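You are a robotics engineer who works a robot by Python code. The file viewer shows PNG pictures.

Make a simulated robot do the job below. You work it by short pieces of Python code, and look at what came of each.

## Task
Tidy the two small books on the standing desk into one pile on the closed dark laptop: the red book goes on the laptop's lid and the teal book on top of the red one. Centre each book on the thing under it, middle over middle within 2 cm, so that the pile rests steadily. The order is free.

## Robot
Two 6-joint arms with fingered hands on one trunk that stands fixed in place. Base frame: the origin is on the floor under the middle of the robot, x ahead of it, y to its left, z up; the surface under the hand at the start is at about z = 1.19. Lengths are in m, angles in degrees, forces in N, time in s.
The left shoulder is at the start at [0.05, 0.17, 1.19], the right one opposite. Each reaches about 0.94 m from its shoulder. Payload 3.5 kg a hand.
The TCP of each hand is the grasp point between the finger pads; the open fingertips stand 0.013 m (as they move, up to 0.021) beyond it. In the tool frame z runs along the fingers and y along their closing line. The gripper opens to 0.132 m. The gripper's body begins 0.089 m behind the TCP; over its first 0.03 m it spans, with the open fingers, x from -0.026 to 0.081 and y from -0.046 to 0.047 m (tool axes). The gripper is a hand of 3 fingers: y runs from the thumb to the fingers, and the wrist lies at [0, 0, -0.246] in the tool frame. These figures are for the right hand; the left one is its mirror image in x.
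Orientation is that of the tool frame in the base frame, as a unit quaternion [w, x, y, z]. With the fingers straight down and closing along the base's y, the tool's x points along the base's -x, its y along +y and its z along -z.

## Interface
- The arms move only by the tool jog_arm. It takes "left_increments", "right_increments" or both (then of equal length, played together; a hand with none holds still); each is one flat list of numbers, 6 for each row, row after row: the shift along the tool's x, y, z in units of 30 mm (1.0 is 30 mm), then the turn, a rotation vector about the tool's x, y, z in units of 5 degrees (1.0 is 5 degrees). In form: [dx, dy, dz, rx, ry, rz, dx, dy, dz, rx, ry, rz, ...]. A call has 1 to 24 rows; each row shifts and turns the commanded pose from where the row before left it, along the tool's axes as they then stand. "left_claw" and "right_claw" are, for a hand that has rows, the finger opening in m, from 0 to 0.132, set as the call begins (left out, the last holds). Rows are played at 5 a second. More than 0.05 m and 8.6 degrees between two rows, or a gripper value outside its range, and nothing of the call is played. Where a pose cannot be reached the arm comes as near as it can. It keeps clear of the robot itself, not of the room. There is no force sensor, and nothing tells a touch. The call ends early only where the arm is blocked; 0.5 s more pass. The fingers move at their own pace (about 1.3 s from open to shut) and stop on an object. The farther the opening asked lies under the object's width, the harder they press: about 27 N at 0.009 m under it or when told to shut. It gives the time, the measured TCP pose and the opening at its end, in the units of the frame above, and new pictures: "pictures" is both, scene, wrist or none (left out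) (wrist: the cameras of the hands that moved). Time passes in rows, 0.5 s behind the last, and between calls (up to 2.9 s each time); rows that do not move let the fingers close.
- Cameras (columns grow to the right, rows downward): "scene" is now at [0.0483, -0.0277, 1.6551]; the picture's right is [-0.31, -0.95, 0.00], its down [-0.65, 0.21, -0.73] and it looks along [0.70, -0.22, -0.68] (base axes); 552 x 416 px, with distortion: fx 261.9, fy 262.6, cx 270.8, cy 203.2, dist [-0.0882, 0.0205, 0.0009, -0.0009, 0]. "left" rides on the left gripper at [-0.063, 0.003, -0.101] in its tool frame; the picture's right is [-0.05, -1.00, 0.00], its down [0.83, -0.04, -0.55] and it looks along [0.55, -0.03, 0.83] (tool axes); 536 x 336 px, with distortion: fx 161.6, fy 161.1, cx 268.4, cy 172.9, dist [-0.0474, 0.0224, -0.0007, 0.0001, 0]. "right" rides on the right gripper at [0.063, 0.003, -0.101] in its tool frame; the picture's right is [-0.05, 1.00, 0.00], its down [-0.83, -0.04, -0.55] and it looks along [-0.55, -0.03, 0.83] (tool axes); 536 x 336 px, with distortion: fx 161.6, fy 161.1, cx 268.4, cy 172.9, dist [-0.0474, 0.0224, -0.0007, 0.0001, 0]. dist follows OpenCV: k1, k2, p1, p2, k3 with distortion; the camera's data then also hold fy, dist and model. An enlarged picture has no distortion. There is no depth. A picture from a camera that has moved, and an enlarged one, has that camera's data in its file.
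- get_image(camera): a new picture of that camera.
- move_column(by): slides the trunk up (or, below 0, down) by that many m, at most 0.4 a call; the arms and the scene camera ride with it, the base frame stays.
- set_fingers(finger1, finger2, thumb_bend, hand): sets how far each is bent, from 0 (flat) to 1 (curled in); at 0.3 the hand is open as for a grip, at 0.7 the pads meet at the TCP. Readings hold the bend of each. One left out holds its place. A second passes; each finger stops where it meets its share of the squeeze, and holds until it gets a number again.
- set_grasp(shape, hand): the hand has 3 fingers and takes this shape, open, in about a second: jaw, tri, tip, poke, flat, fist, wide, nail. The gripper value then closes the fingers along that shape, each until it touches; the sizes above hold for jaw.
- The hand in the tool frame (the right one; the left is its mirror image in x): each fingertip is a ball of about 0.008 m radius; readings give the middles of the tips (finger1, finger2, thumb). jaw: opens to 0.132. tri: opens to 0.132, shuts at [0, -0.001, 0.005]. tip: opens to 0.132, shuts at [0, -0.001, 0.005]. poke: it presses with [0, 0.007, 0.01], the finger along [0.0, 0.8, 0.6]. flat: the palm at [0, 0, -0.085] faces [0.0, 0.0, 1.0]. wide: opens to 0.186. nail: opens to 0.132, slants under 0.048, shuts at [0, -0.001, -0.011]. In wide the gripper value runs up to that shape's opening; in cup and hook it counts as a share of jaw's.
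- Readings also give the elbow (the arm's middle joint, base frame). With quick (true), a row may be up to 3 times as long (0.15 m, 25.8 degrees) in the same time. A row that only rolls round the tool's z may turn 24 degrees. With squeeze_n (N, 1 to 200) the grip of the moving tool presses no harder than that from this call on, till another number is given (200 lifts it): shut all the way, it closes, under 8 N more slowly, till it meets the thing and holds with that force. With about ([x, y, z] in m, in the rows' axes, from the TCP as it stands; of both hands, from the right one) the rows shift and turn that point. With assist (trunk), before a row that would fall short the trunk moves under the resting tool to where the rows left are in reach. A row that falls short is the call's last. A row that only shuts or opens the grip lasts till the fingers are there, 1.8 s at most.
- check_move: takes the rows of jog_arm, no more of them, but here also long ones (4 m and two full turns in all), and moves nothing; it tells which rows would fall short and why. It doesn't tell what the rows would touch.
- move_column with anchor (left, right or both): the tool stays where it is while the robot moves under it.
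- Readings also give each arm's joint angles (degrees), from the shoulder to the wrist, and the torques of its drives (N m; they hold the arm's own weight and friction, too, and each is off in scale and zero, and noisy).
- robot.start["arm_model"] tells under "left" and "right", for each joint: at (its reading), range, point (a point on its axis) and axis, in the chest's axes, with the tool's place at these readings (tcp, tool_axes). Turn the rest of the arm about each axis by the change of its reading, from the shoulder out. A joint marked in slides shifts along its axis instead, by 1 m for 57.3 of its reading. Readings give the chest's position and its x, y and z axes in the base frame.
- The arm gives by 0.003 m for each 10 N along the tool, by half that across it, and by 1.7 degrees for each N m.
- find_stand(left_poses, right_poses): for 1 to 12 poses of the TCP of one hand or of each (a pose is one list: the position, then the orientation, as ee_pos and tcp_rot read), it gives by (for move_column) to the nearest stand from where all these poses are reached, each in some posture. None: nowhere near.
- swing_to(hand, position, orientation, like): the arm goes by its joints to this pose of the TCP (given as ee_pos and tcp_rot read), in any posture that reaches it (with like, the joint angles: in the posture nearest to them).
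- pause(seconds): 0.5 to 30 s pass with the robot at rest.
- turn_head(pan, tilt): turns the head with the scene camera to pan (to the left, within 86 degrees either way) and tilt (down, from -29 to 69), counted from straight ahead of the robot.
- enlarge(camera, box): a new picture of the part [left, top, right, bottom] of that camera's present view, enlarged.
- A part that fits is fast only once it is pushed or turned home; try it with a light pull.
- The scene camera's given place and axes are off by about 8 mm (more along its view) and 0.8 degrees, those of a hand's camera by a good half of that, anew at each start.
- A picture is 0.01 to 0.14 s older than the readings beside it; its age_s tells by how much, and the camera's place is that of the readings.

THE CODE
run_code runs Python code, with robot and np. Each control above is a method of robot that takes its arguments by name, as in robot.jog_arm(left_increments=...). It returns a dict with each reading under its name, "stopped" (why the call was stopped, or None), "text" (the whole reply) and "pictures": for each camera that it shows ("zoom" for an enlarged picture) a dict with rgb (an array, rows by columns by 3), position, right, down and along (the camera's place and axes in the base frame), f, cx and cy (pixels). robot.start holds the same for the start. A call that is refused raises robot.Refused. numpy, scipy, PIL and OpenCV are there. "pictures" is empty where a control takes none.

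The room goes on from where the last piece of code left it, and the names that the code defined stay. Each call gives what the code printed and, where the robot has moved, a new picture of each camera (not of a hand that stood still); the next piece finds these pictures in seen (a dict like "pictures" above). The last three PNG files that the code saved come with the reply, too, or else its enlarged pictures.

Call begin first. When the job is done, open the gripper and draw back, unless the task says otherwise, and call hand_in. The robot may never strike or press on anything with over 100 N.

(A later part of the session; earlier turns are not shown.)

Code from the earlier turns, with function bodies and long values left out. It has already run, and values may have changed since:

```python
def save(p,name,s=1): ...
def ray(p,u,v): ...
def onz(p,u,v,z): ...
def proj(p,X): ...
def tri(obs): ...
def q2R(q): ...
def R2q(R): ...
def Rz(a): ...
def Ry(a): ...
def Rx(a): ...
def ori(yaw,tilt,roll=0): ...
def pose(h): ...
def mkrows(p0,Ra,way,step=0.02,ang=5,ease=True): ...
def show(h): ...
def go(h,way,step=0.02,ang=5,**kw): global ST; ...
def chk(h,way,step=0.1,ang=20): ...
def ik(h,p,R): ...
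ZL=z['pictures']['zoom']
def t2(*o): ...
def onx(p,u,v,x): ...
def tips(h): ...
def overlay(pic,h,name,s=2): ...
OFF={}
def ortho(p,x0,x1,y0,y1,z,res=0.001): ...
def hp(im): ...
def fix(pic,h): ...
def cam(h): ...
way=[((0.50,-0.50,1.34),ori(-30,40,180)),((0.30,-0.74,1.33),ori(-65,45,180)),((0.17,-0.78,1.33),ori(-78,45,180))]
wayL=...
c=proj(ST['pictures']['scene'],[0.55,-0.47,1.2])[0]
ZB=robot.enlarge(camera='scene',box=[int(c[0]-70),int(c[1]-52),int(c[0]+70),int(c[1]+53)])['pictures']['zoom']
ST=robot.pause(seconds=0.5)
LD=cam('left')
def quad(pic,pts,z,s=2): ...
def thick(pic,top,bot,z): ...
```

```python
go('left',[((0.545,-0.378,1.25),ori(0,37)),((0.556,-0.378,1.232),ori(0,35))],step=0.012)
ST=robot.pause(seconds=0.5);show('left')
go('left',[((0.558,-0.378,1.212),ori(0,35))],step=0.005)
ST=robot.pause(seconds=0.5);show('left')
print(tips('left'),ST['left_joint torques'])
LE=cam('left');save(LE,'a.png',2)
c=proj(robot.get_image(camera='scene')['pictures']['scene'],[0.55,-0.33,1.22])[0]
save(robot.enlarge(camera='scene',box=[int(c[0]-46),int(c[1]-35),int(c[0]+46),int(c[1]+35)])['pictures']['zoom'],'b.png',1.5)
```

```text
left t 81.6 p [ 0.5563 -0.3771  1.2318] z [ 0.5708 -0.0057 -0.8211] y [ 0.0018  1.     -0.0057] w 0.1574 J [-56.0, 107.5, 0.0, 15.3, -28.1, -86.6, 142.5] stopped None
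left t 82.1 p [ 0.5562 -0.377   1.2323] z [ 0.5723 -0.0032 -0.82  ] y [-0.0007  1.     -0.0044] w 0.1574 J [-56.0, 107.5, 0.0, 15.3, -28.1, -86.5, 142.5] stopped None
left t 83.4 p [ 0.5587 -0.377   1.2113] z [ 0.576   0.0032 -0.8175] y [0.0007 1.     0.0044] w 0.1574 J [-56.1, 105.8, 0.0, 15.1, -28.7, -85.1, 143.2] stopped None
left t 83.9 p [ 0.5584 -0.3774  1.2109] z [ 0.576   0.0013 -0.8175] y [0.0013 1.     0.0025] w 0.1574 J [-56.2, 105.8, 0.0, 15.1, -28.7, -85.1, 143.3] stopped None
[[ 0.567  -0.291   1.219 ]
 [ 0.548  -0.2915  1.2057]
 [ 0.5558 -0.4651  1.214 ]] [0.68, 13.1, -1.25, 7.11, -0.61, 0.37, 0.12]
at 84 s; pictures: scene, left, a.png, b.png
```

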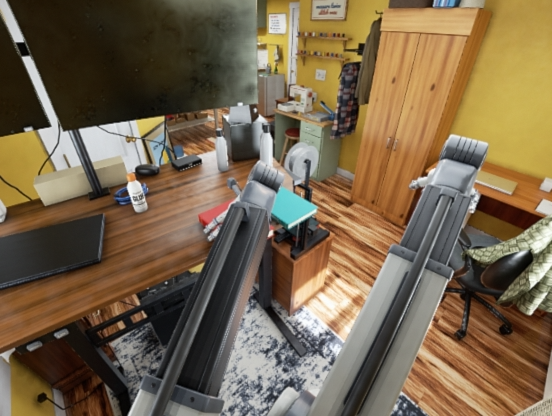

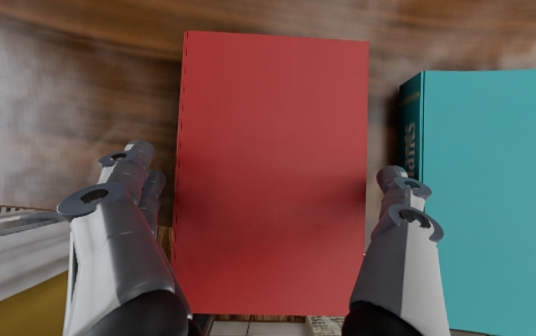

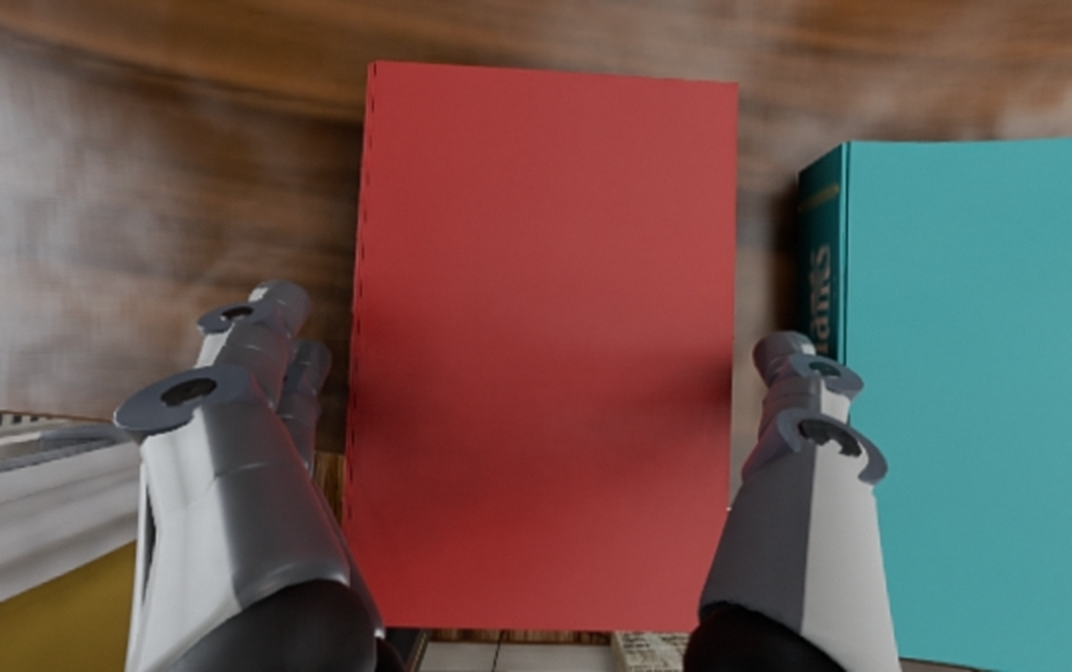

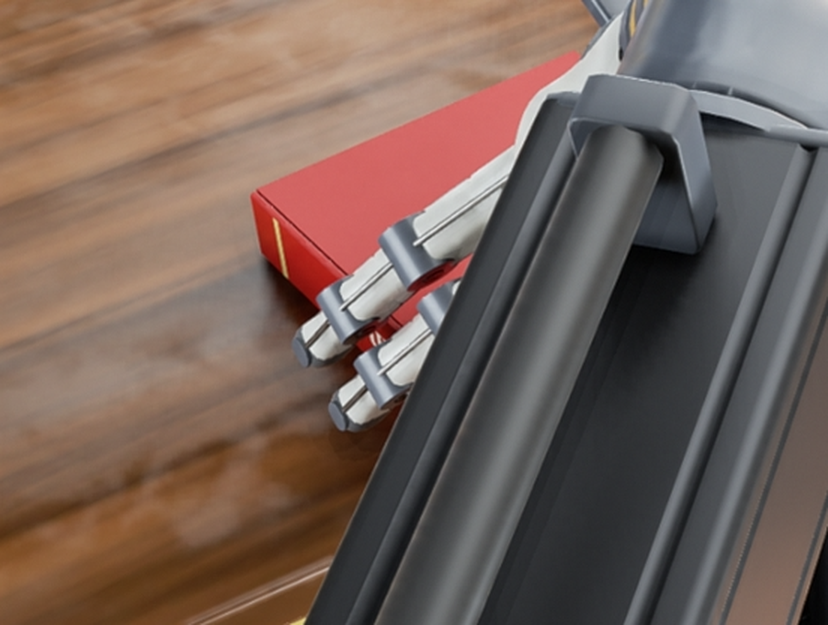

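```python
def hold(h,claw,n=5,**kw):
    global ST
    ST=robot.jog_arm(**{h+'_increments':[0.]*6*n,h+'_claw':claw},**kw);show(h)
    print(' tips',ST[h+'_fingertips'],'bend',ST[h+'_bend'],'tq',ST[h+'_joint torques'])
go('left',[((0.5595,-0.378,1.209),ori(0,35))],step=0.005)
hold('left',0.142)
print(tips('left'))
hold('left',0.115,8)
print(tips('left'))
LF=cam('left');save(LF,'a.png',2)
quad(LE,[(370,61),(738,82),(729,632),(338,627)],1.215)
save(robot.enlarge(camera='scene',box=[int(c[0]-46),int(c[1]-35),int(c[0]+46),int(c[1]+35)])['pictures']['zoom'],'b.png',1.5)
```

```text
left t 84.4 p [ 0.5597 -0.3771  1.2094] z [ 0.5708 -0.0013 -0.8211] y [-0.0013  1.     -0.0025] w 0.1574 J [-56.0, 105.7, 0.0, 15.2, -28.2, -85.0, 143.3] stopped None
left t 86.4 p [ 0.5596 -0.3772  1.2095] z [ 0.5708 -0.0019 -0.8211] y [ 0.0006  1.     -0.0019] w 0.1421 J [-56.0, 105.7, 0.0, 15.1, -28.2, -84.9, 143.3] stopped None
 tips [[-0.0116, 0.0789, 0.0035], [0.0116, 0.0788, 0.0019], [-0.0003, -0.0797, 0.0007]] bend [0.25, 0.26, 0.24] tq [0.95, 13.39, -1.26, 6.92, -0.58, 0.37, 0.15]
[[ 0.5712 -0.2983  1.2131]
 [ 0.5512 -0.2984  1.2012]
 [ 0.5602 -0.4569  1.2092]]
left t 88.8 p [ 0.5596 -0.3785  1.2106] z [ 0.5671 -0.0095 -0.8236] y [ 0.003   1.     -0.0095] w 0.1248 J [-55.9, 105.8, 0.0, 15.1, -27.9, -84.8, 143.2] stopped None
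 tips [[-0.0122, 0.0692, 0.0054], [0.0123, 0.0695, 0.0044], [0.0004, -0.0757, 0.0029]] bend [0.33, 0.32, 0.31] tq [-0.09, 11.57, -1.24, 8.25, -0.16, 0.48, 0.08]
[[ 0.5729 -0.3093  1.2124]
 [ 0.5522 -0.3091  1.1993]
 [ 0.5607 -0.4542  1.2087]]
centre [ 0.5571 -0.3778  1.215 ] len 0.1979 wid 0.1343 yaw 0.3 0.4
at 89 s; pictures: scene, left, a.png, b.png
```

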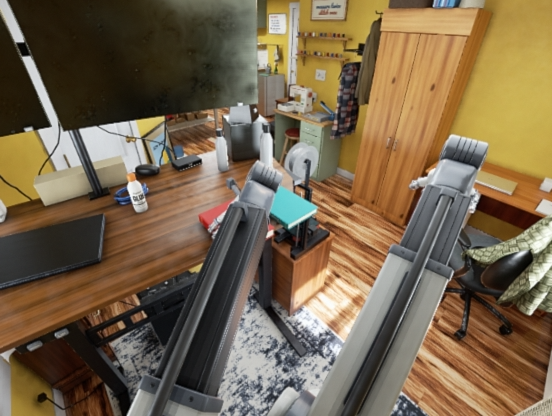

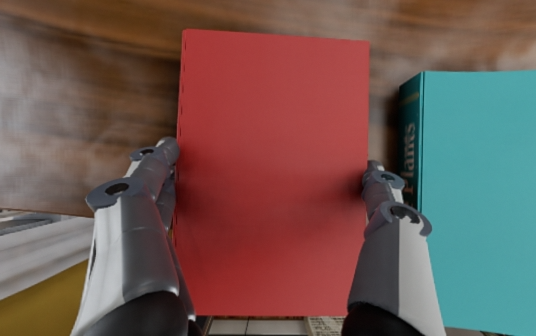

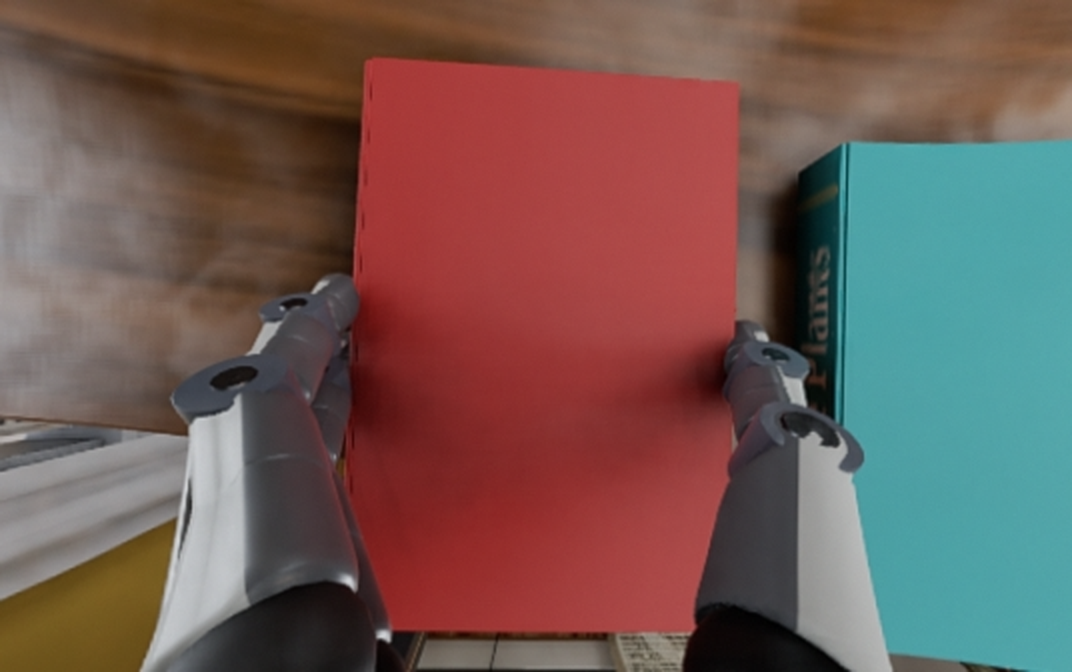

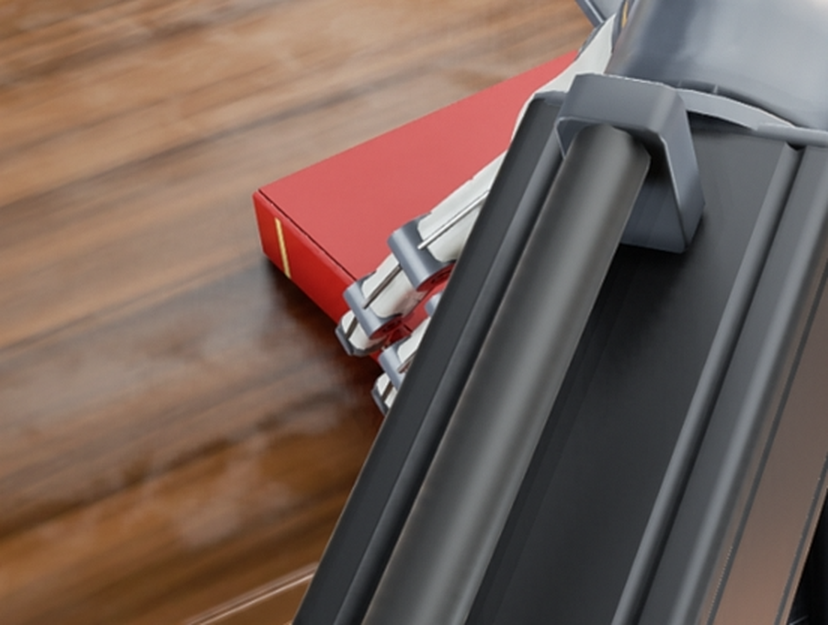

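```python
def shift(h,d,step=0.004,**kw):
    p,R=pose(h);return go(h,[(p+np.array(d),R)],step=step,**kw)
shift('left',[0,0,0.012],0.003)
ST=robot.pause(seconds=1.0);show('left');print(ST['left_fingertips'],ST['left_joint torques'])
LG=cam('left');save(LG,'a.png',2)
save(robot.enlarge(camera='scene',box=[int(c[0]-46),int(c[1]-35),int(c[0]+46),int(c[1]+35)])['pictures']['zoom'],'b.png',1.5)
```

```text
left t 90.1 p [ 0.5593 -0.3781  1.2212] z [ 0.5708 -0.0019 -0.8211] y [ 0.0006  1.     -0.0019] w 0.1245 J [-56.1, 106.7, 0.0, 15.3, -28.2, -85.9, 142.9] stopped None
left t 91.1 p [ 0.5595 -0.3786  1.2213] z [ 0.5708 -0.0019 -0.8211] y [ 0.0006  1.     -0.0019] w 0.1245 J [-56.1, 106.7, 0.0, 15.3, -28.2, -85.9, 142.9] stopped None
[[-0.0122, 0.0692, 0.0054], [0.0123, 0.0695, 0.0044], [0.0004, -0.0757, 0.0029]] [1.0, 16.71, -1.32, 8.89, -1.15, 0.73, 0.12]
at 91 s; pictures: scene, left, a.png, b.png
```

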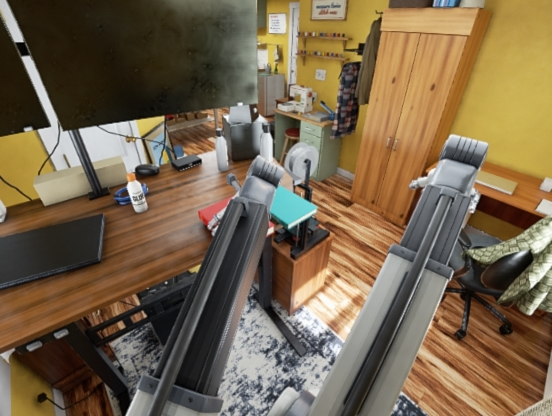

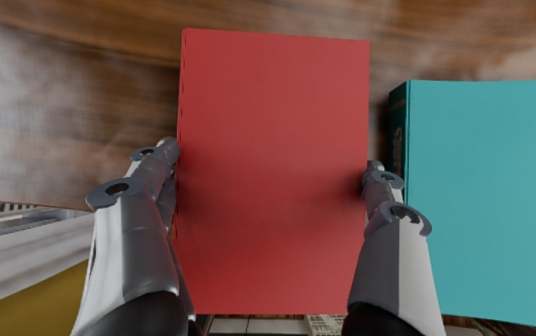

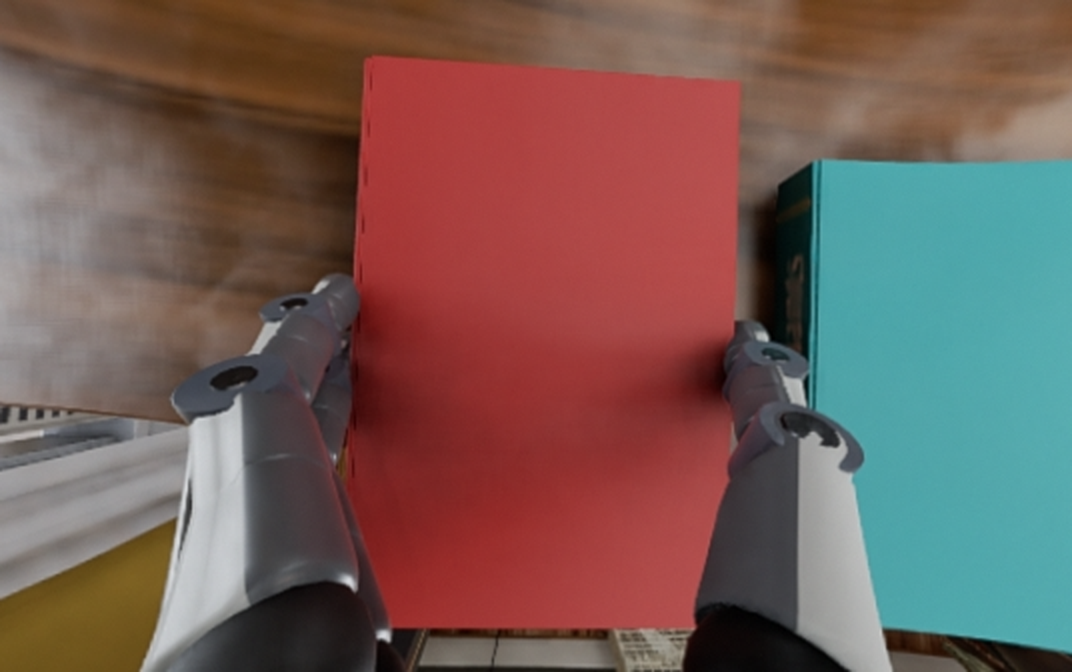

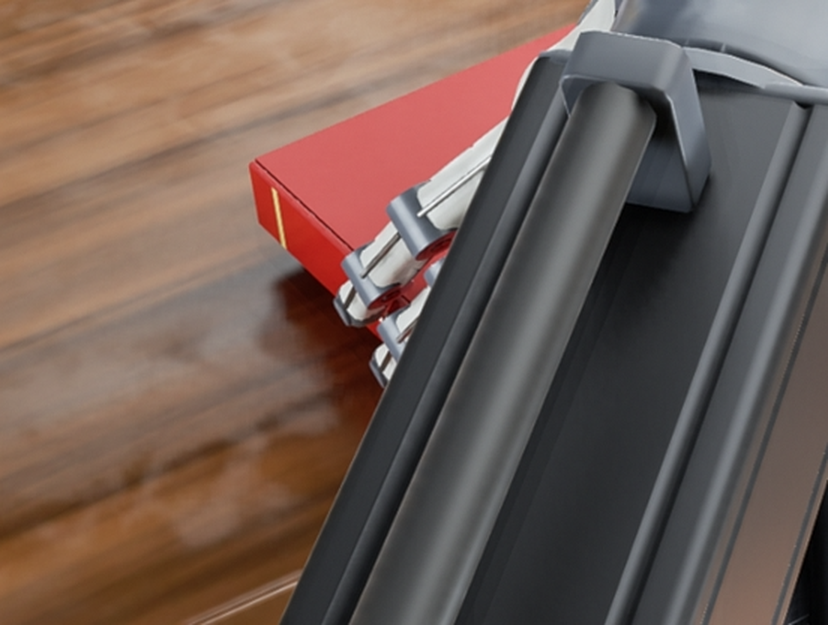

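```python
way=[((0.568,-0.33,1.237),ori(0,35)),((0.62,-0.18,1.255),ori(0,35)),((0.66,-0.02,1.262),ori(-5,35)),((0.73,0.07,1.262),ori(-15.5,35)),((0.812,0.085,1.258),ori(-15.5,35))]
for p,R in way: print(ik('left',p,R))
chk('left',way)
go('left',way[:2],step=0.012,ang=3)
LH=cam('left');save(LH,'a.png',2)
ST=robot.turn_head(pan=0,tilt=35)
```

```text
{'L': np.float64(0.663), 'yaw': np.float64(-52.9), 'pitch': np.float64(19.0), 'wrist': np.float64(86.6)}
{'L': np.float64(0.602), 'yaw': np.float64(-39.1), 'pitch': np.float64(22.9), 'wrist': np.float64(84.8)}
{'L': np.float64(0.558), 'yaw': np.float64(-20.7), 'pitch': np.float64(25.6), 'wrist': np.float64(81.7)}
{'L': np.float64(0.6), 'yaw': np.float64(-6.5), 'pitch': np.float64(23.7), 'wrist': np.float64(79.1)}
{'L': np.float64(0.672), 'yaw': np.float64(-4.3), 'pitch': np.float64(20.7), 'wrist': np.float64(76.3)}
8 every row is in reach
left fingertips at the last pose, as now bent (base frame): [[0.843, 0.148, 1.262], [0.824, 0.154, 1.249], [0.794, 0.012, 1.256]]
left t 95.4 p [ 0.6213 -0.1798  1.2557] z [ 0.576   0.0007 -0.8175] y [0.0032 1.     0.0031] w 0.1244 J [-39.2, 112.6, 0.0, 10.3, -21.5, -84.5, 125.7] stopped None
at 97 s; pictures: scene, left, a.png
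```

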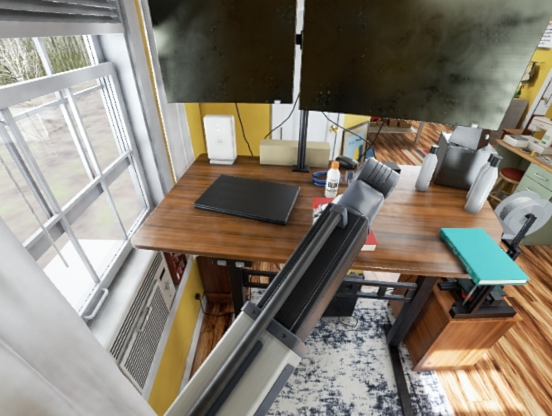

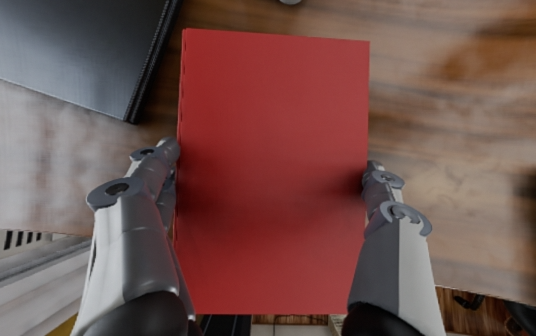

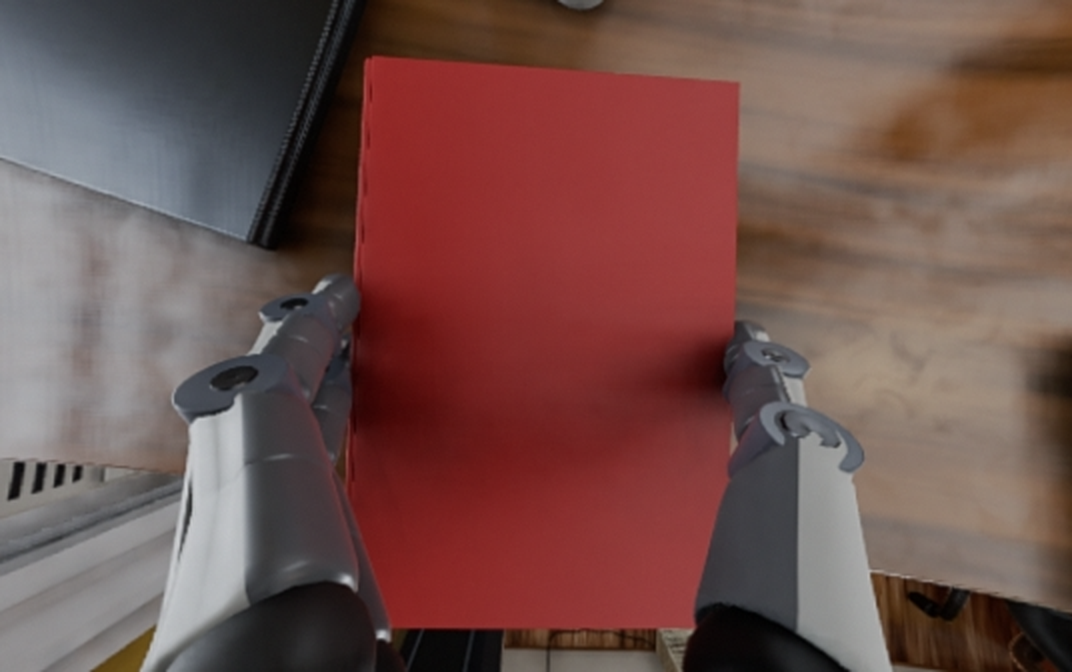

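```python
go('left',way[2:],step=0.012,ang=3)
ST=robot.pause(seconds=0.5);show('left')
LI=cam('left');save(LI,'a.png',2)
save(robot.enlarge(camera='scene',box=[180,140,320,245])['pictures']['zoom'],'b.png',1.5)
```

```text
left t 104.5 p [0.8125 0.0832 1.2569] z [ 0.5523 -0.1549 -0.8191] y [ 0.27    0.9629 -0.    ] w 0.1242 J [-4.2, 110.3, 0.0, 14.2, 6.8, -75.9, 78.9] stopped None
left t 105.0 p [0.8123 0.0832 1.2568] z [ 0.5521 -0.1555 -0.8192] y [0.2718 0.9623 0.0006] w 0.1242 J [-4.2, 110.3, 0.0, 14.2, 6.8, -75.8, 78.9] stopped None
at 105 s; pictures: scene, right, left, a.png, b.png
```

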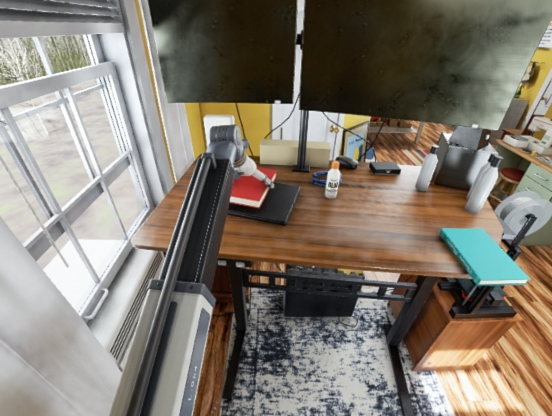

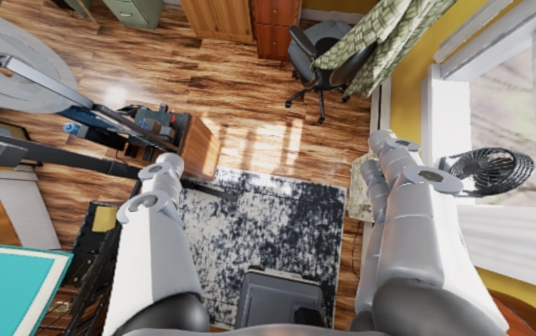

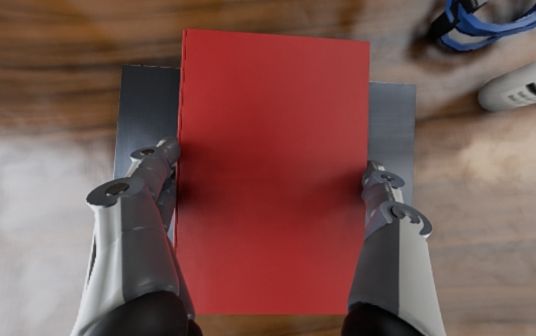

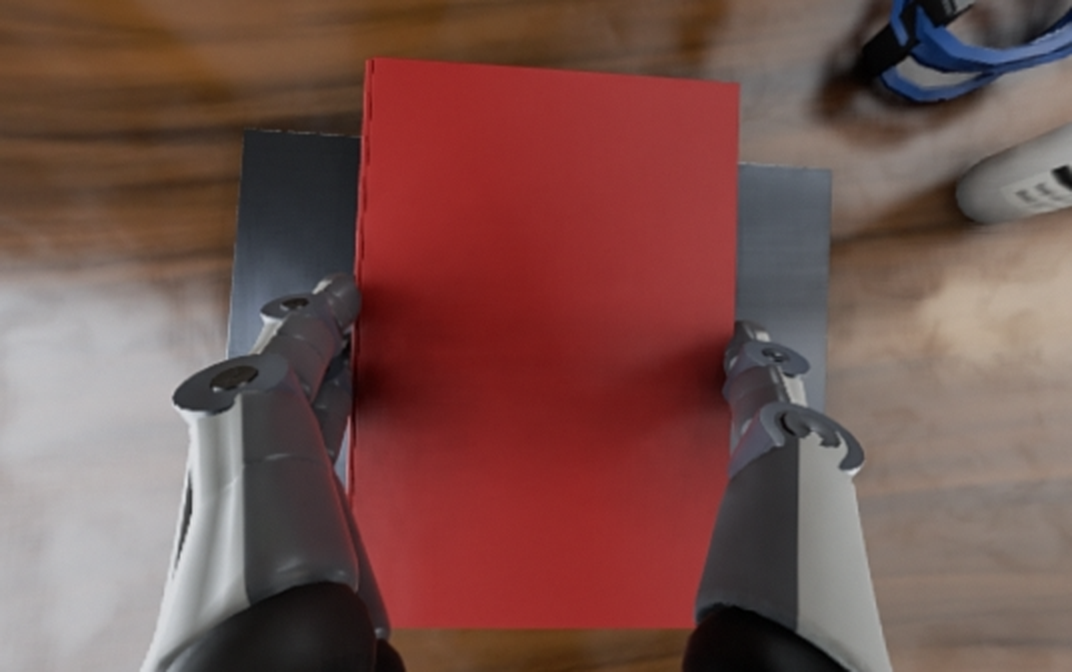

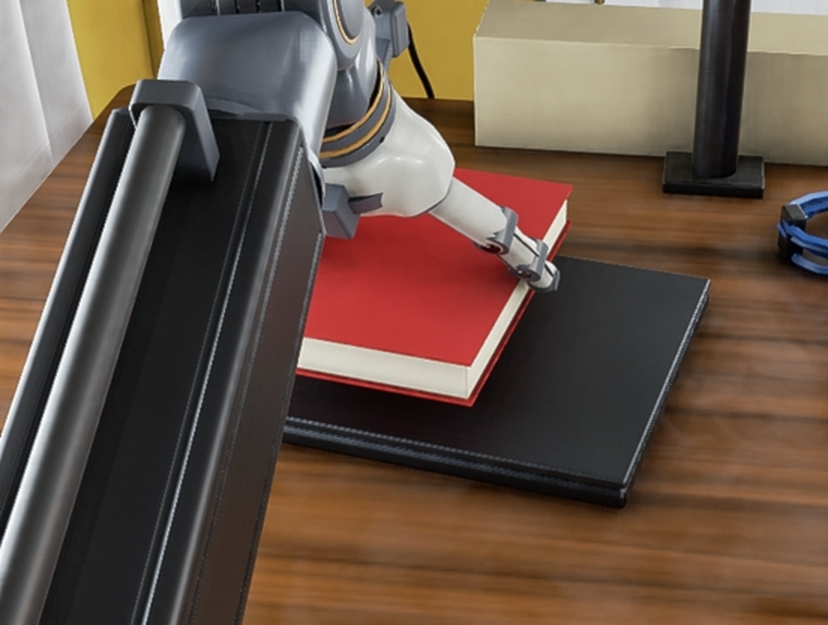

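```python
A=onz(LI,244/2-.25,129/2-.25,1.208);B=onz(LI,832/2-.25,169/2-.25,1.208)
e=(A-B);print(A,B,np.linalg.norm(e),np.degrees(np.arctan2(e[1],e[0]))-90);e/=np.linalg.norm(e)
n=np.array([e[1],-e[0],0]);LAPC=(A+B)/2-n*0.1045;print('lid centre',LAPC)
Cb=quad(LI,[(369,58),(739,83),(728,630),(340,627)],pose('left')[0][2]+0.006)
go('left',[((0.811,0.084,1.234),ori(-15.5,35))],step=0.004)
ST=robot.pause(seconds=0.5);show('left');print(ST['left_joint torques'])
save(robot.enlarge(camera='scene',box=[215,165,307,235])['pictures']['zoom'],'b.png',1.5)
```

```text
[0.955  0.2052 1.208 ] [ 0.869  -0.0927  1.208 ] 0.31004308122039637 -16.09655743870799
lid centre [0.8116 0.0852 1.208 ]
centre [0.8111 0.0832 1.2628] len 0.1938 wid 0.1314 yaw -15.4 -15.5
left t 106.5 p [0.8107 0.0837 1.2341] z [ 0.5535 -0.1508 -0.8191] y [ 0.2622  0.965  -0.0005] w 0.1242 J [-4.3, 108.5, 0.0, 13.6, 6.5, -74.0, 79.2] stopped None
left t 107.0 p [0.8107 0.0836 1.2342] z [ 0.5535 -0.1508 -0.8191] y [ 0.2622  0.965  -0.0005] w 0.1242 J [-4.3, 108.5, 0.0, 13.7, 6.5, -74.0, 79.2] stopped None
[1.08, 16.52, -1.28, 9.99, 0.13, 1.22, 0.14]
at 107 s; pictures: scene, left, b.png
```

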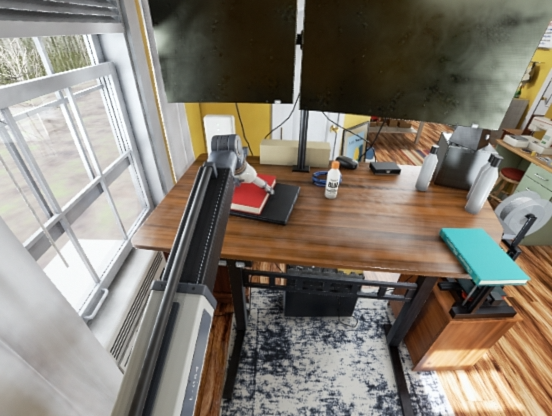

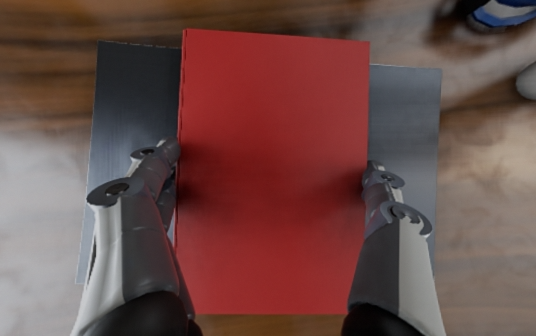

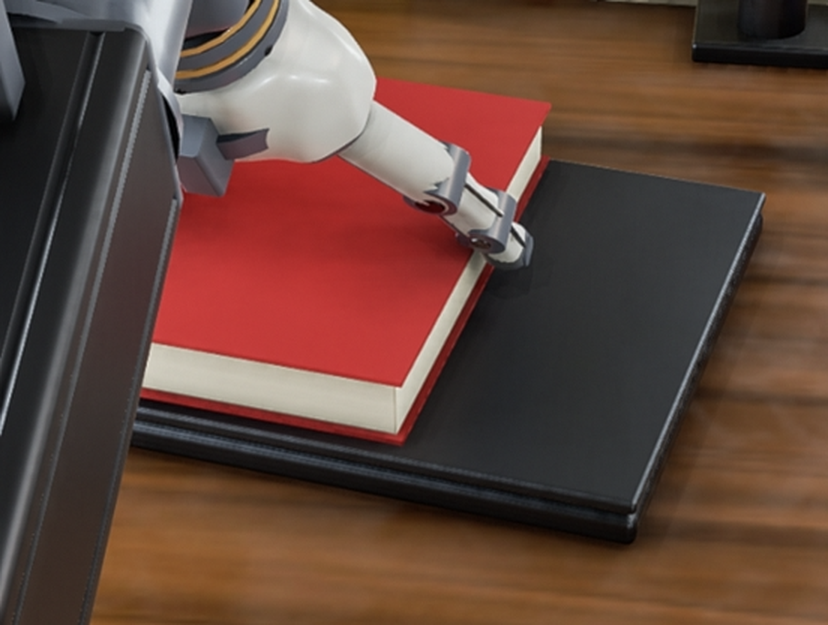

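```python
def settle(h,n,dz=0.0015):
    global ST
    for i in range(n):
        p,R=pose(h)
        ST=robot.jog_arm(**{h+'_increments':list(map(float,R.T@np.array([0,0,-dz])/0.03))+[0.,0.,0.]})
        print(ST[h+'_ee_pos'],np.round(pose(h)[1][:,2],3),ST[h+'_joint torques'],ST[h+'_width'])
settle('left',4)
save(robot.enlarge(camera='scene',box=[215,165,307,235])['pictures']['zoom'],'b.png',1.5)
```

```text
[0.8101, 0.0854, 1.2323] [ 0.554 -0.151 -0.819] [1.22, 16.21, -1.09, 9.37, 0.18, 1.07, 0.16] 0.1241
[0.8093, 0.0845, 1.2314] [ 0.551 -0.154 -0.82 ] [1.14, 13.52, -1.33, 7.58, -0.01, 0.52, -0.01] 0.1241
[0.809, 0.0847, 1.2309] [ 0.549 -0.157 -0.821] [1.1, 13.11, -1.48, 6.39, -0.2, 0.19, -0.07] 0.1241
[0.8097, 0.0847, 1.2305] [ 0.549 -0.157 -0.821] [1.33, 10.53, -1.13, 6.28, -0.29, 0.15, -0.11] 0.1241
at 109 s; pictures: scene, b.png
```

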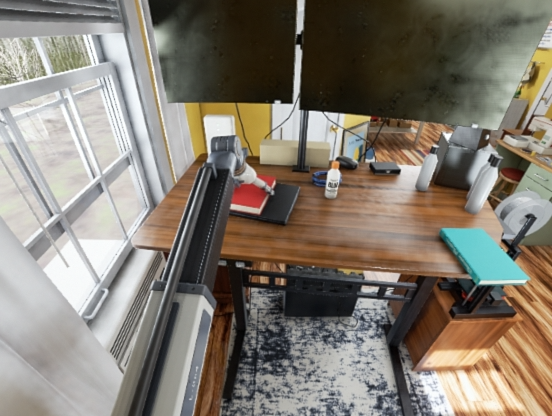

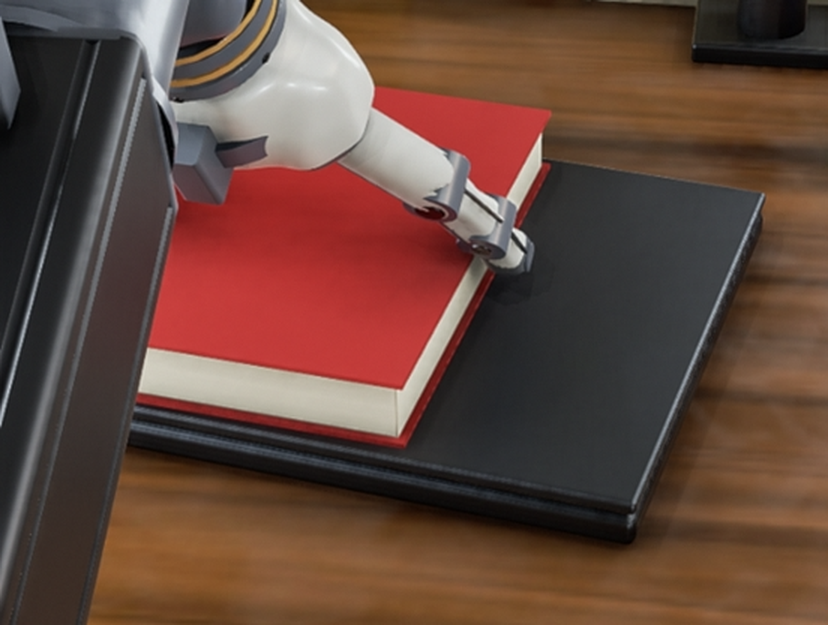

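```python
hold('left',0.158,6)
go('left',[((0.795,0.089,1.27),ori(-15.5,37)),((0.78,0.093,1.30),ori(-15.5,40))],step=0.01)
ST=robot.pause(seconds=0.5)
LJ=cam('left');save(LJ,'a.png',2)
```

```text
left t 111.4 p [0.8094 0.0855 1.2292] z [ 0.553  -0.1532 -0.819 ] y [ 0.2646  0.9644 -0.0018] w 0.1571 J [-4.3, 108.0, 0.0, 13.5, 6.6, -73.6, 79.2] stopped None
 tips [[-0.0114, 0.0867, -0.0029], [0.0126, 0.0877, -0.0028], [-0.0002, -0.0873, -0.0047]] bend [0.18, 0.18, 0.12] tq [1.24, 13.09, -1.52, 7.73, -0.05, 0.56, 0.15]
left t 113.7 p [0.7797 0.0918 1.2985] z [ 0.6185 -0.1683 -0.7676] y [0.2633 0.9647 0.0006] w 0.1571 J [-3.5, 114.3, 0.0, 12.2, 7.7, -75.1, 79.0] stopped None
at 114 s; pictures: scene, left, a.png
```

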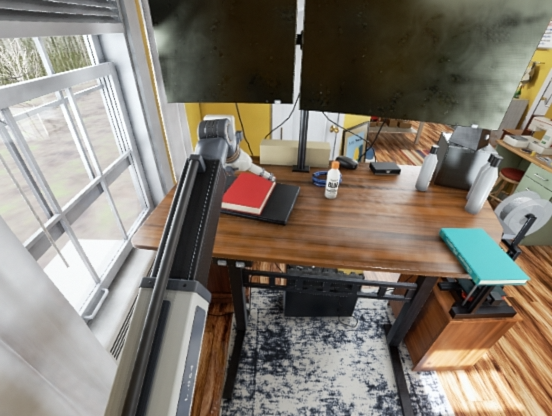

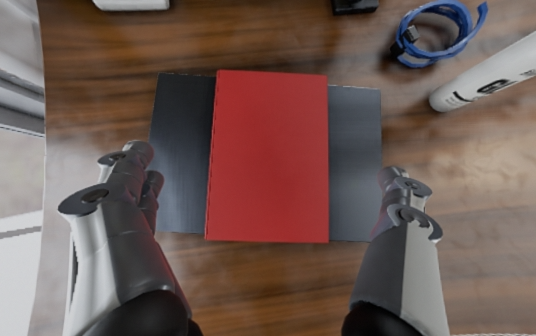

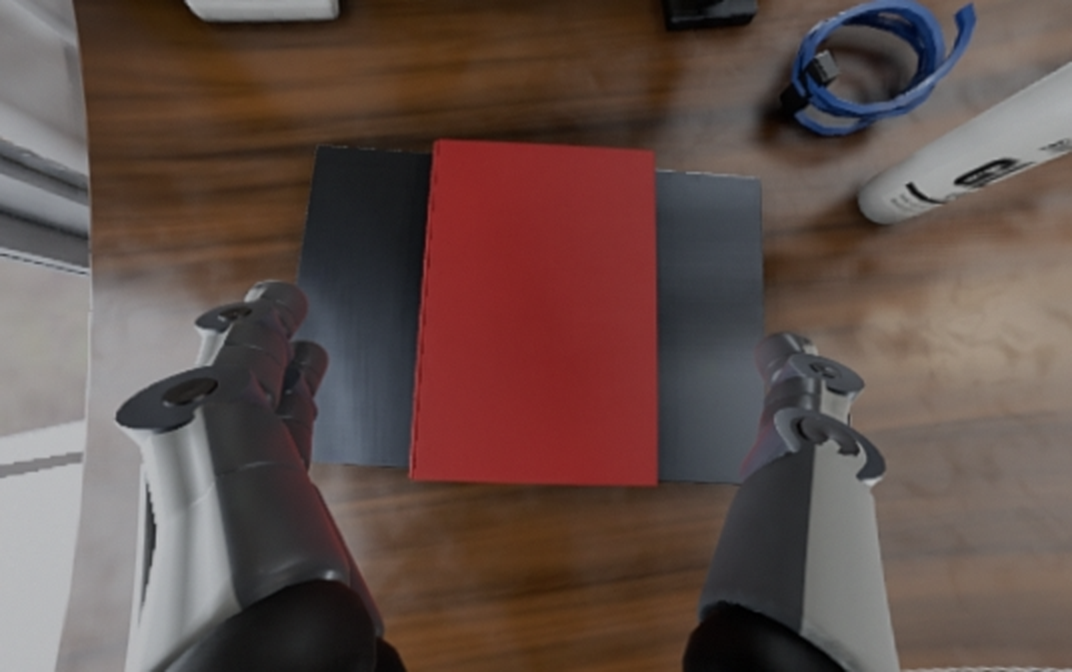

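```python
Cr=quad(LJ,[(436,140),(655,151),(658,486),(410,480)],1.235)
print(onz(LJ,317/2-.25,145/2-.25,1.2095),onz(LJ,761/2-.25,178/2-.25,1.2095))
go('left',[((0.70,0.19,1.31),ori(-5,45)),((0.60,0.33,1.30),ori(10,45))],step=0.02)
REDC=Cr.mean(0)
for th in (38,40,42,44,46):
    for d in (0.004,0.01):
        u=Rz(-15.5)@np.array([1.,0,0]);v=Rz(-15.5)@np.array([0,1.,0])
        p=REDC-d*u-0.002*v;p[2]=1.253
        print(th,d,ik('right',p,ori(-15.5,th,180))['L'],robot.find_stand(right_poses=[list(map(float,p))+R2q(ori(-15.5,th,180))])['text'][:90])
```

```text
centre [0.8091 0.0832 1.235 ] len 0.1975 wid 0.1335 yaw -14.9 -14.7
[0.9564 0.2051 1.2095] [ 0.8704 -0.0917  1.2095]
left t 118.5 p [0.6009 0.3329 1.3007] z [ 0.6985  0.1145 -0.7063] y [-0.1694  0.9855 -0.0078] w 0.1571 J [19.7, 121.6, 0.0, 2.9, 7.5, -77.1, 81.6] stopped None
38 0.004 0.713 by: None
38 0.01 0.709 by: None
40 0.004 0.707 by: None
40 0.01 0.702 by: None
42 0.004 0.7 by: None
42 0.01 0.696 by: None
44 0.004 0.694 by: None
44 0.01 0.69 by: None
46 0.004 0.688 by: None
46 0.01 0.684 by: None
at 119 s; pictures: scene, left
```

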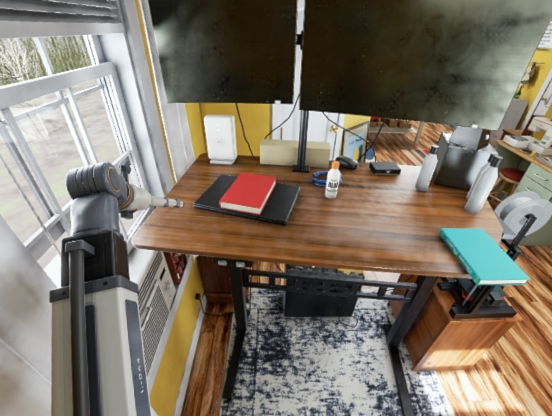

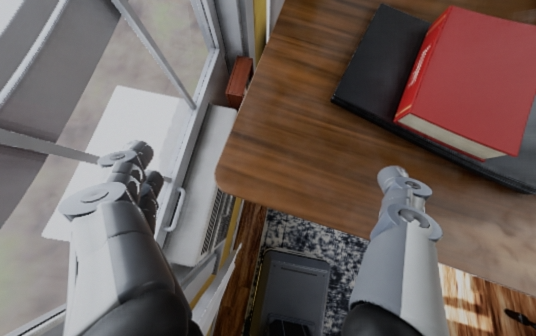

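```python
go('right',[((0.30,-0.74,1.33),ori(-65,45,180)),((0.48,-0.57,1.32),ori(-10,44,180)),((0.53,-0.557,1.29),ori(0,43,180))],step=0.025,ang=6)
u=Rz(-15)@np.array([1.,0,0]);v=Rz(-15)@np.array([0,1.,0])
for th,d in ((42,0.01),(43,0.008),(44,0.008),(46,0.01),(50,0.01)):
    p=REDC-d*u-0.002*v;p[2]=1.253
    print(th,d,ik('right',p,ori(-15,th,180)))
    chk('right',[((0.62,-0.2,1.27),ori(0,th,180)),((0.68,0.0,1.27),ori(-10,th,180)),(p,ori(-15,th,180))])
RE=cam('right');save(RE,'a.png',2)
```

```text
right t 122.9 p [ 0.5305 -0.5564  1.2919] z [ 0.6843  0.0037 -0.7292] y [ 0.0015 -1.     -0.0037] w 0.134 J [51.3, 116.2, 0.0, 7.6, 32.5, -86.5, 45.5] stopped None
42 0.01 {'L': np.float64(0.695), 'yaw': np.float64(26.6), 'pitch': np.float64(17.9), 'wrist': np.float64(75.7)}
9 every row is in reach
right fingertips at the last pose, as now bent (base frame): [[0.793, 0.006, 1.257], [0.776, 0.01, 1.241], [0.824, 0.154, 1.249]]
43 0.008 {'L': np.float64(0.693), 'yaw': np.float64(26.7), 'pitch': np.float64(17.7), 'wrist': np.float64(74.8)}
9 every row is in reach
right fingertips at the last pose, as now bent (base frame): [[0.795, 0.005, 1.257], [0.778, 0.01, 1.241], [0.826, 0.153, 1.249]]
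44 0.008 {'L': np.float64(0.69), 'yaw': np.float64(26.9), 'pitch': np.float64(17.5), 'wrist': np.float64(73.9)}
9 every row is in reach
right fingertips at the last pose, as now bent (base frame): [[0.795, 0.005, 1.257], [0.779, 0.01, 1.241], [0.826, 0.153, 1.249]]
46 0.01 {'L': np.float64(0.683), 'yaw': np.float64(27.3), 'pitch': np.float64(17.2), 'wrist': np.float64(72.4)}
9 every row is in reach
right fingertips at the last pose, as now bent (base frame): [[0.793, 0.006, 1.258], [0.777, 0.01, 1.24], [0.824, 0.154, 1.249]]
50 0.01 {'L': np.float64(0.671), 'yaw': np.float64(28.0), 'pitch': np.float64(16.3), 'wrist': np.float64(69.1)}
9 every row is in reach
right fingertips at the last pose, as now bent (base frame): [[0.793, 0.006, 1.259], [0.778, 0.01, 1.24], [0.824, 0.154, 1.25]]
at 123 s; pictures: scene, right, a.png
```

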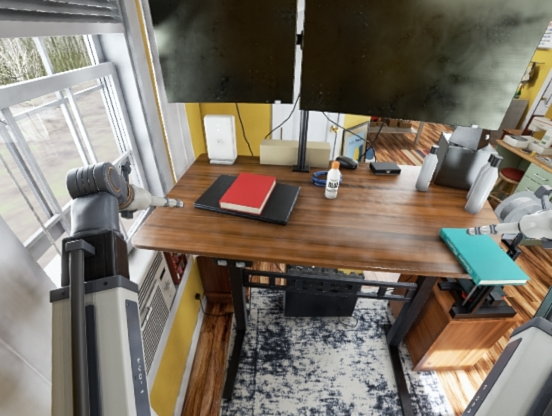

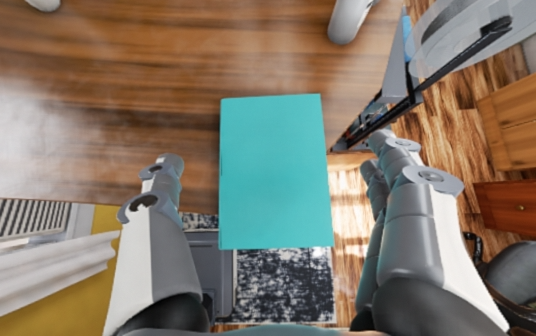

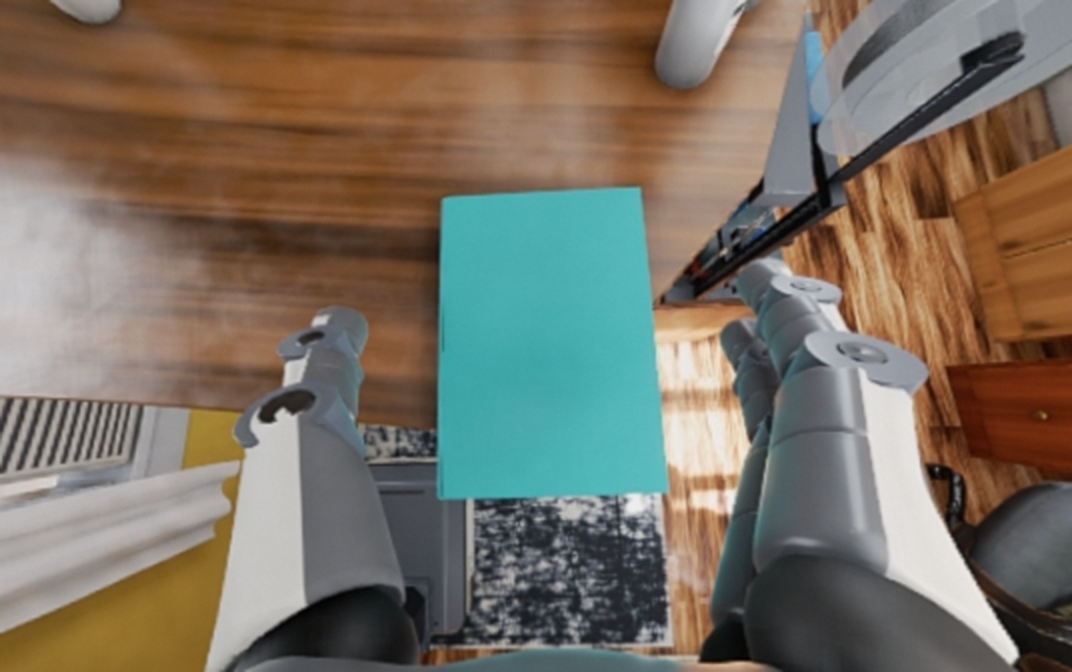

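```python
Ct=quad(RE,[(441,196),(640,186),(667,492),(437,499)],1.209)
print('desk edge',onz(RE,654/2,308/2,1.189),onz(RE,750/2,200/2,1.189),onz(RE,436/2,430/2,1.189))
p=REDC-0.008*u-0.002*v;p[2]=1.265
print(ik('right',p,ori(-15,43,180)))
go('right',[((0.62,-0.2,1.29),ori(0,43,180)),((0.68,0.0,1.29),ori(-10,43,180)),((0.77,0.08,1.28),ori(-15,43,180)),(p,ori(-15,43,180))],step=0.02,right_claw=0.156)
ST=robot.pause(seconds=0.5);show('right');print(p,ST['chest position'],tips('right'))
RF=cam('right');save(RF,'a.png',2)
```

```text
centre [ 0.5456 -0.5559  1.209 ] len 0.1921 wid 0.1321 yaw -0.3 -0.2
desk edge [ 0.5622 -0.6306  1.189 ] [ 0.6394 -0.7077  1.189 ] [ 0.4867 -0.4823  1.189 ]
{'L': np.float64(0.697), 'yaw': np.float64(26.7), 'pitch': np.float64(18.6), 'wrist': np.float64(75.6)}
right t 131.7 p [0.8056 0.0821 1.2613] z [ 0.6539 -0.1818 -0.7344] y [-0.265  -0.9643  0.0028] w 0.1568 J [-26.6, 108.0, 0.0, 15.9, -28.1, -75.3, 131.0] stopped None
right t 132.2 p [0.8037 0.0829 1.2658] z [ 0.6542 -0.1811 -0.7343] y [-0.2632 -0.9647  0.0035] w 0.1568 J [-26.6, 108.3, 0.0, 15.9, -28.0, -75.5, 130.8] stopped None
[0.8009 0.0833 1.265 ] [0.0007, 0.0007, 1.2274] [[ 0.7881 -0.0024  1.2758]
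 [ 0.771   0.0025  1.2601]
 [ 0.825   0.1677  1.2677]]
at 132 s; pictures: scene, right, a.png
```

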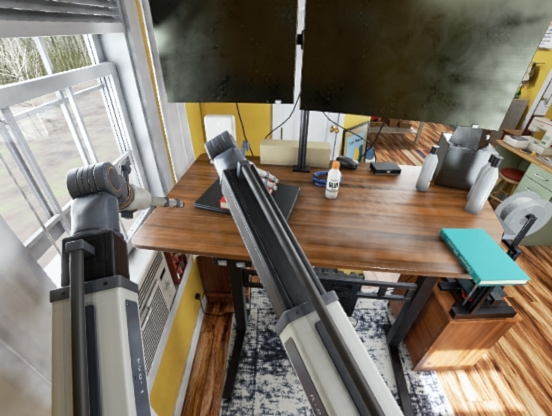

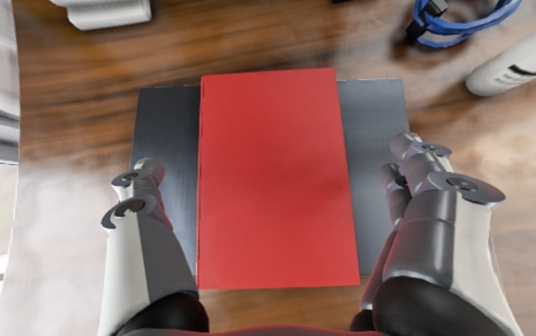

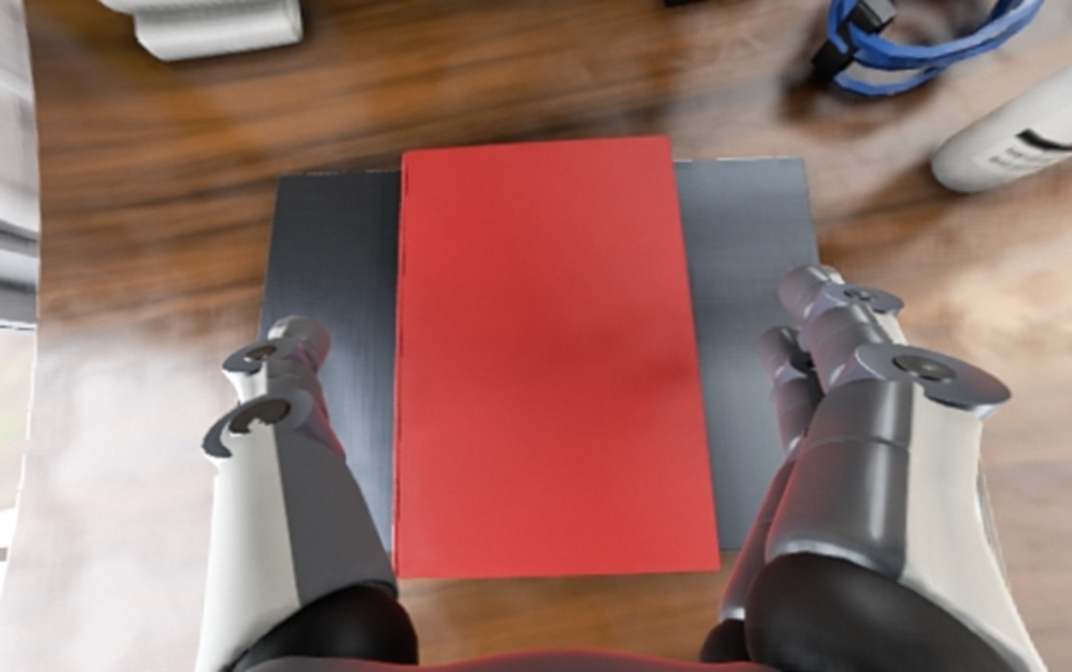

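```python
Cr2=quad(RF,[(402,152),(669,135),(720,570),(394,579)],1.235)
go('right',[((0.77,0.08,1.285),ori(-15,43,180)),((0.68,0.0,1.29),ori(-10,43,180)),((0.62,-0.2,1.29),ori(0,43,180)),((0.535,-0.556,1.27),ori(0,43,180))],step=0.02)
ST=robot.pause(seconds=1.0);show('right')
go('right',[((0.5385,-0.5565,1.235),ori(0,43,180))],step=0.008)
ST=robot.pause(seconds=0.7);show('right')
go('right',[((0.5385,-0.5565,1.207),ori(0,43,180))],step=0.005)
ST=robot.pause(seconds=0.7);show('right');print(tips('right'),ST['right_joint torques'])
RG=cam('right');save(RG,'a.png',2)
ST=robot.turn_head(pan=-42,tilt=35)
```

```text
centre [0.8073 0.0838 1.235 ] len 0.1987 wid 0.1339 yaw -14.9 -15.0
right t 140.8 p [ 0.5342 -0.5556  1.2684] z [ 0.6875  0.0007 -0.7262] y [ 0.0019 -1.      0.0007] w 0.1568 J [50.9, 113.8, 0.0, 7.1, 32.5, -84.1, 44.4] stopped None
right t 141.8 p [ 0.5344 -0.5552  1.2684] z [ 0.6875  0.0007 -0.7262] y [ 0.0019 -1.      0.0007] w 0.1568 J [50.8, 113.8, 0.0, 7.1, 32.4, -84.0, 44.5] stopped None
right t 143.1 p [ 0.5398 -0.5579  1.2324] z [ 0.6796  0.0019 -0.7335] y [ 0.0007 -1.     -0.0019] w 0.1568 J [50.4, 110.3, 0.0, 6.7, 32.1, -81.3, 43.0] stopped None
right t 143.8 p [ 0.5396 -0.558   1.2326] z [ 0.6796  0.0019 -0.7335] y [ 0.0007 -1.     -0.0019] w 0.1568 J [50.4, 110.3, 0.0, 6.7, 32.1, -81.3, 43.0] stopped None
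right t 145.3 p [ 0.5378 -0.5557  1.2069] z [ 0.6796  0.0019 -0.7335] y [ 0.0007 -1.     -0.0019] w 0.1568 J [50.5, 107.8, 0.0, 6.1, 32.3, -79.2, 41.6] stopped None
right t 146.0 p [ 0.5378 -0.5556  1.207 ] z [ 0.6796  0.0019 -0.7335] y [ 0.0007 -1.     -0.0019] w 0.1568 J [50.5, 107.8, 0.0, 6.1, 32.3, -79.2, 41.6] stopped None
[[ 0.5452 -0.642   1.2165]
 [ 0.5275 -0.6417  1.2008]
 [ 0.536  -0.4682  1.2094]] [-0.12, 10.79, 0.92, 7.68, 0.43, 0.74, 0.02]
at 148 s; pictures: scene, right, a.png
```

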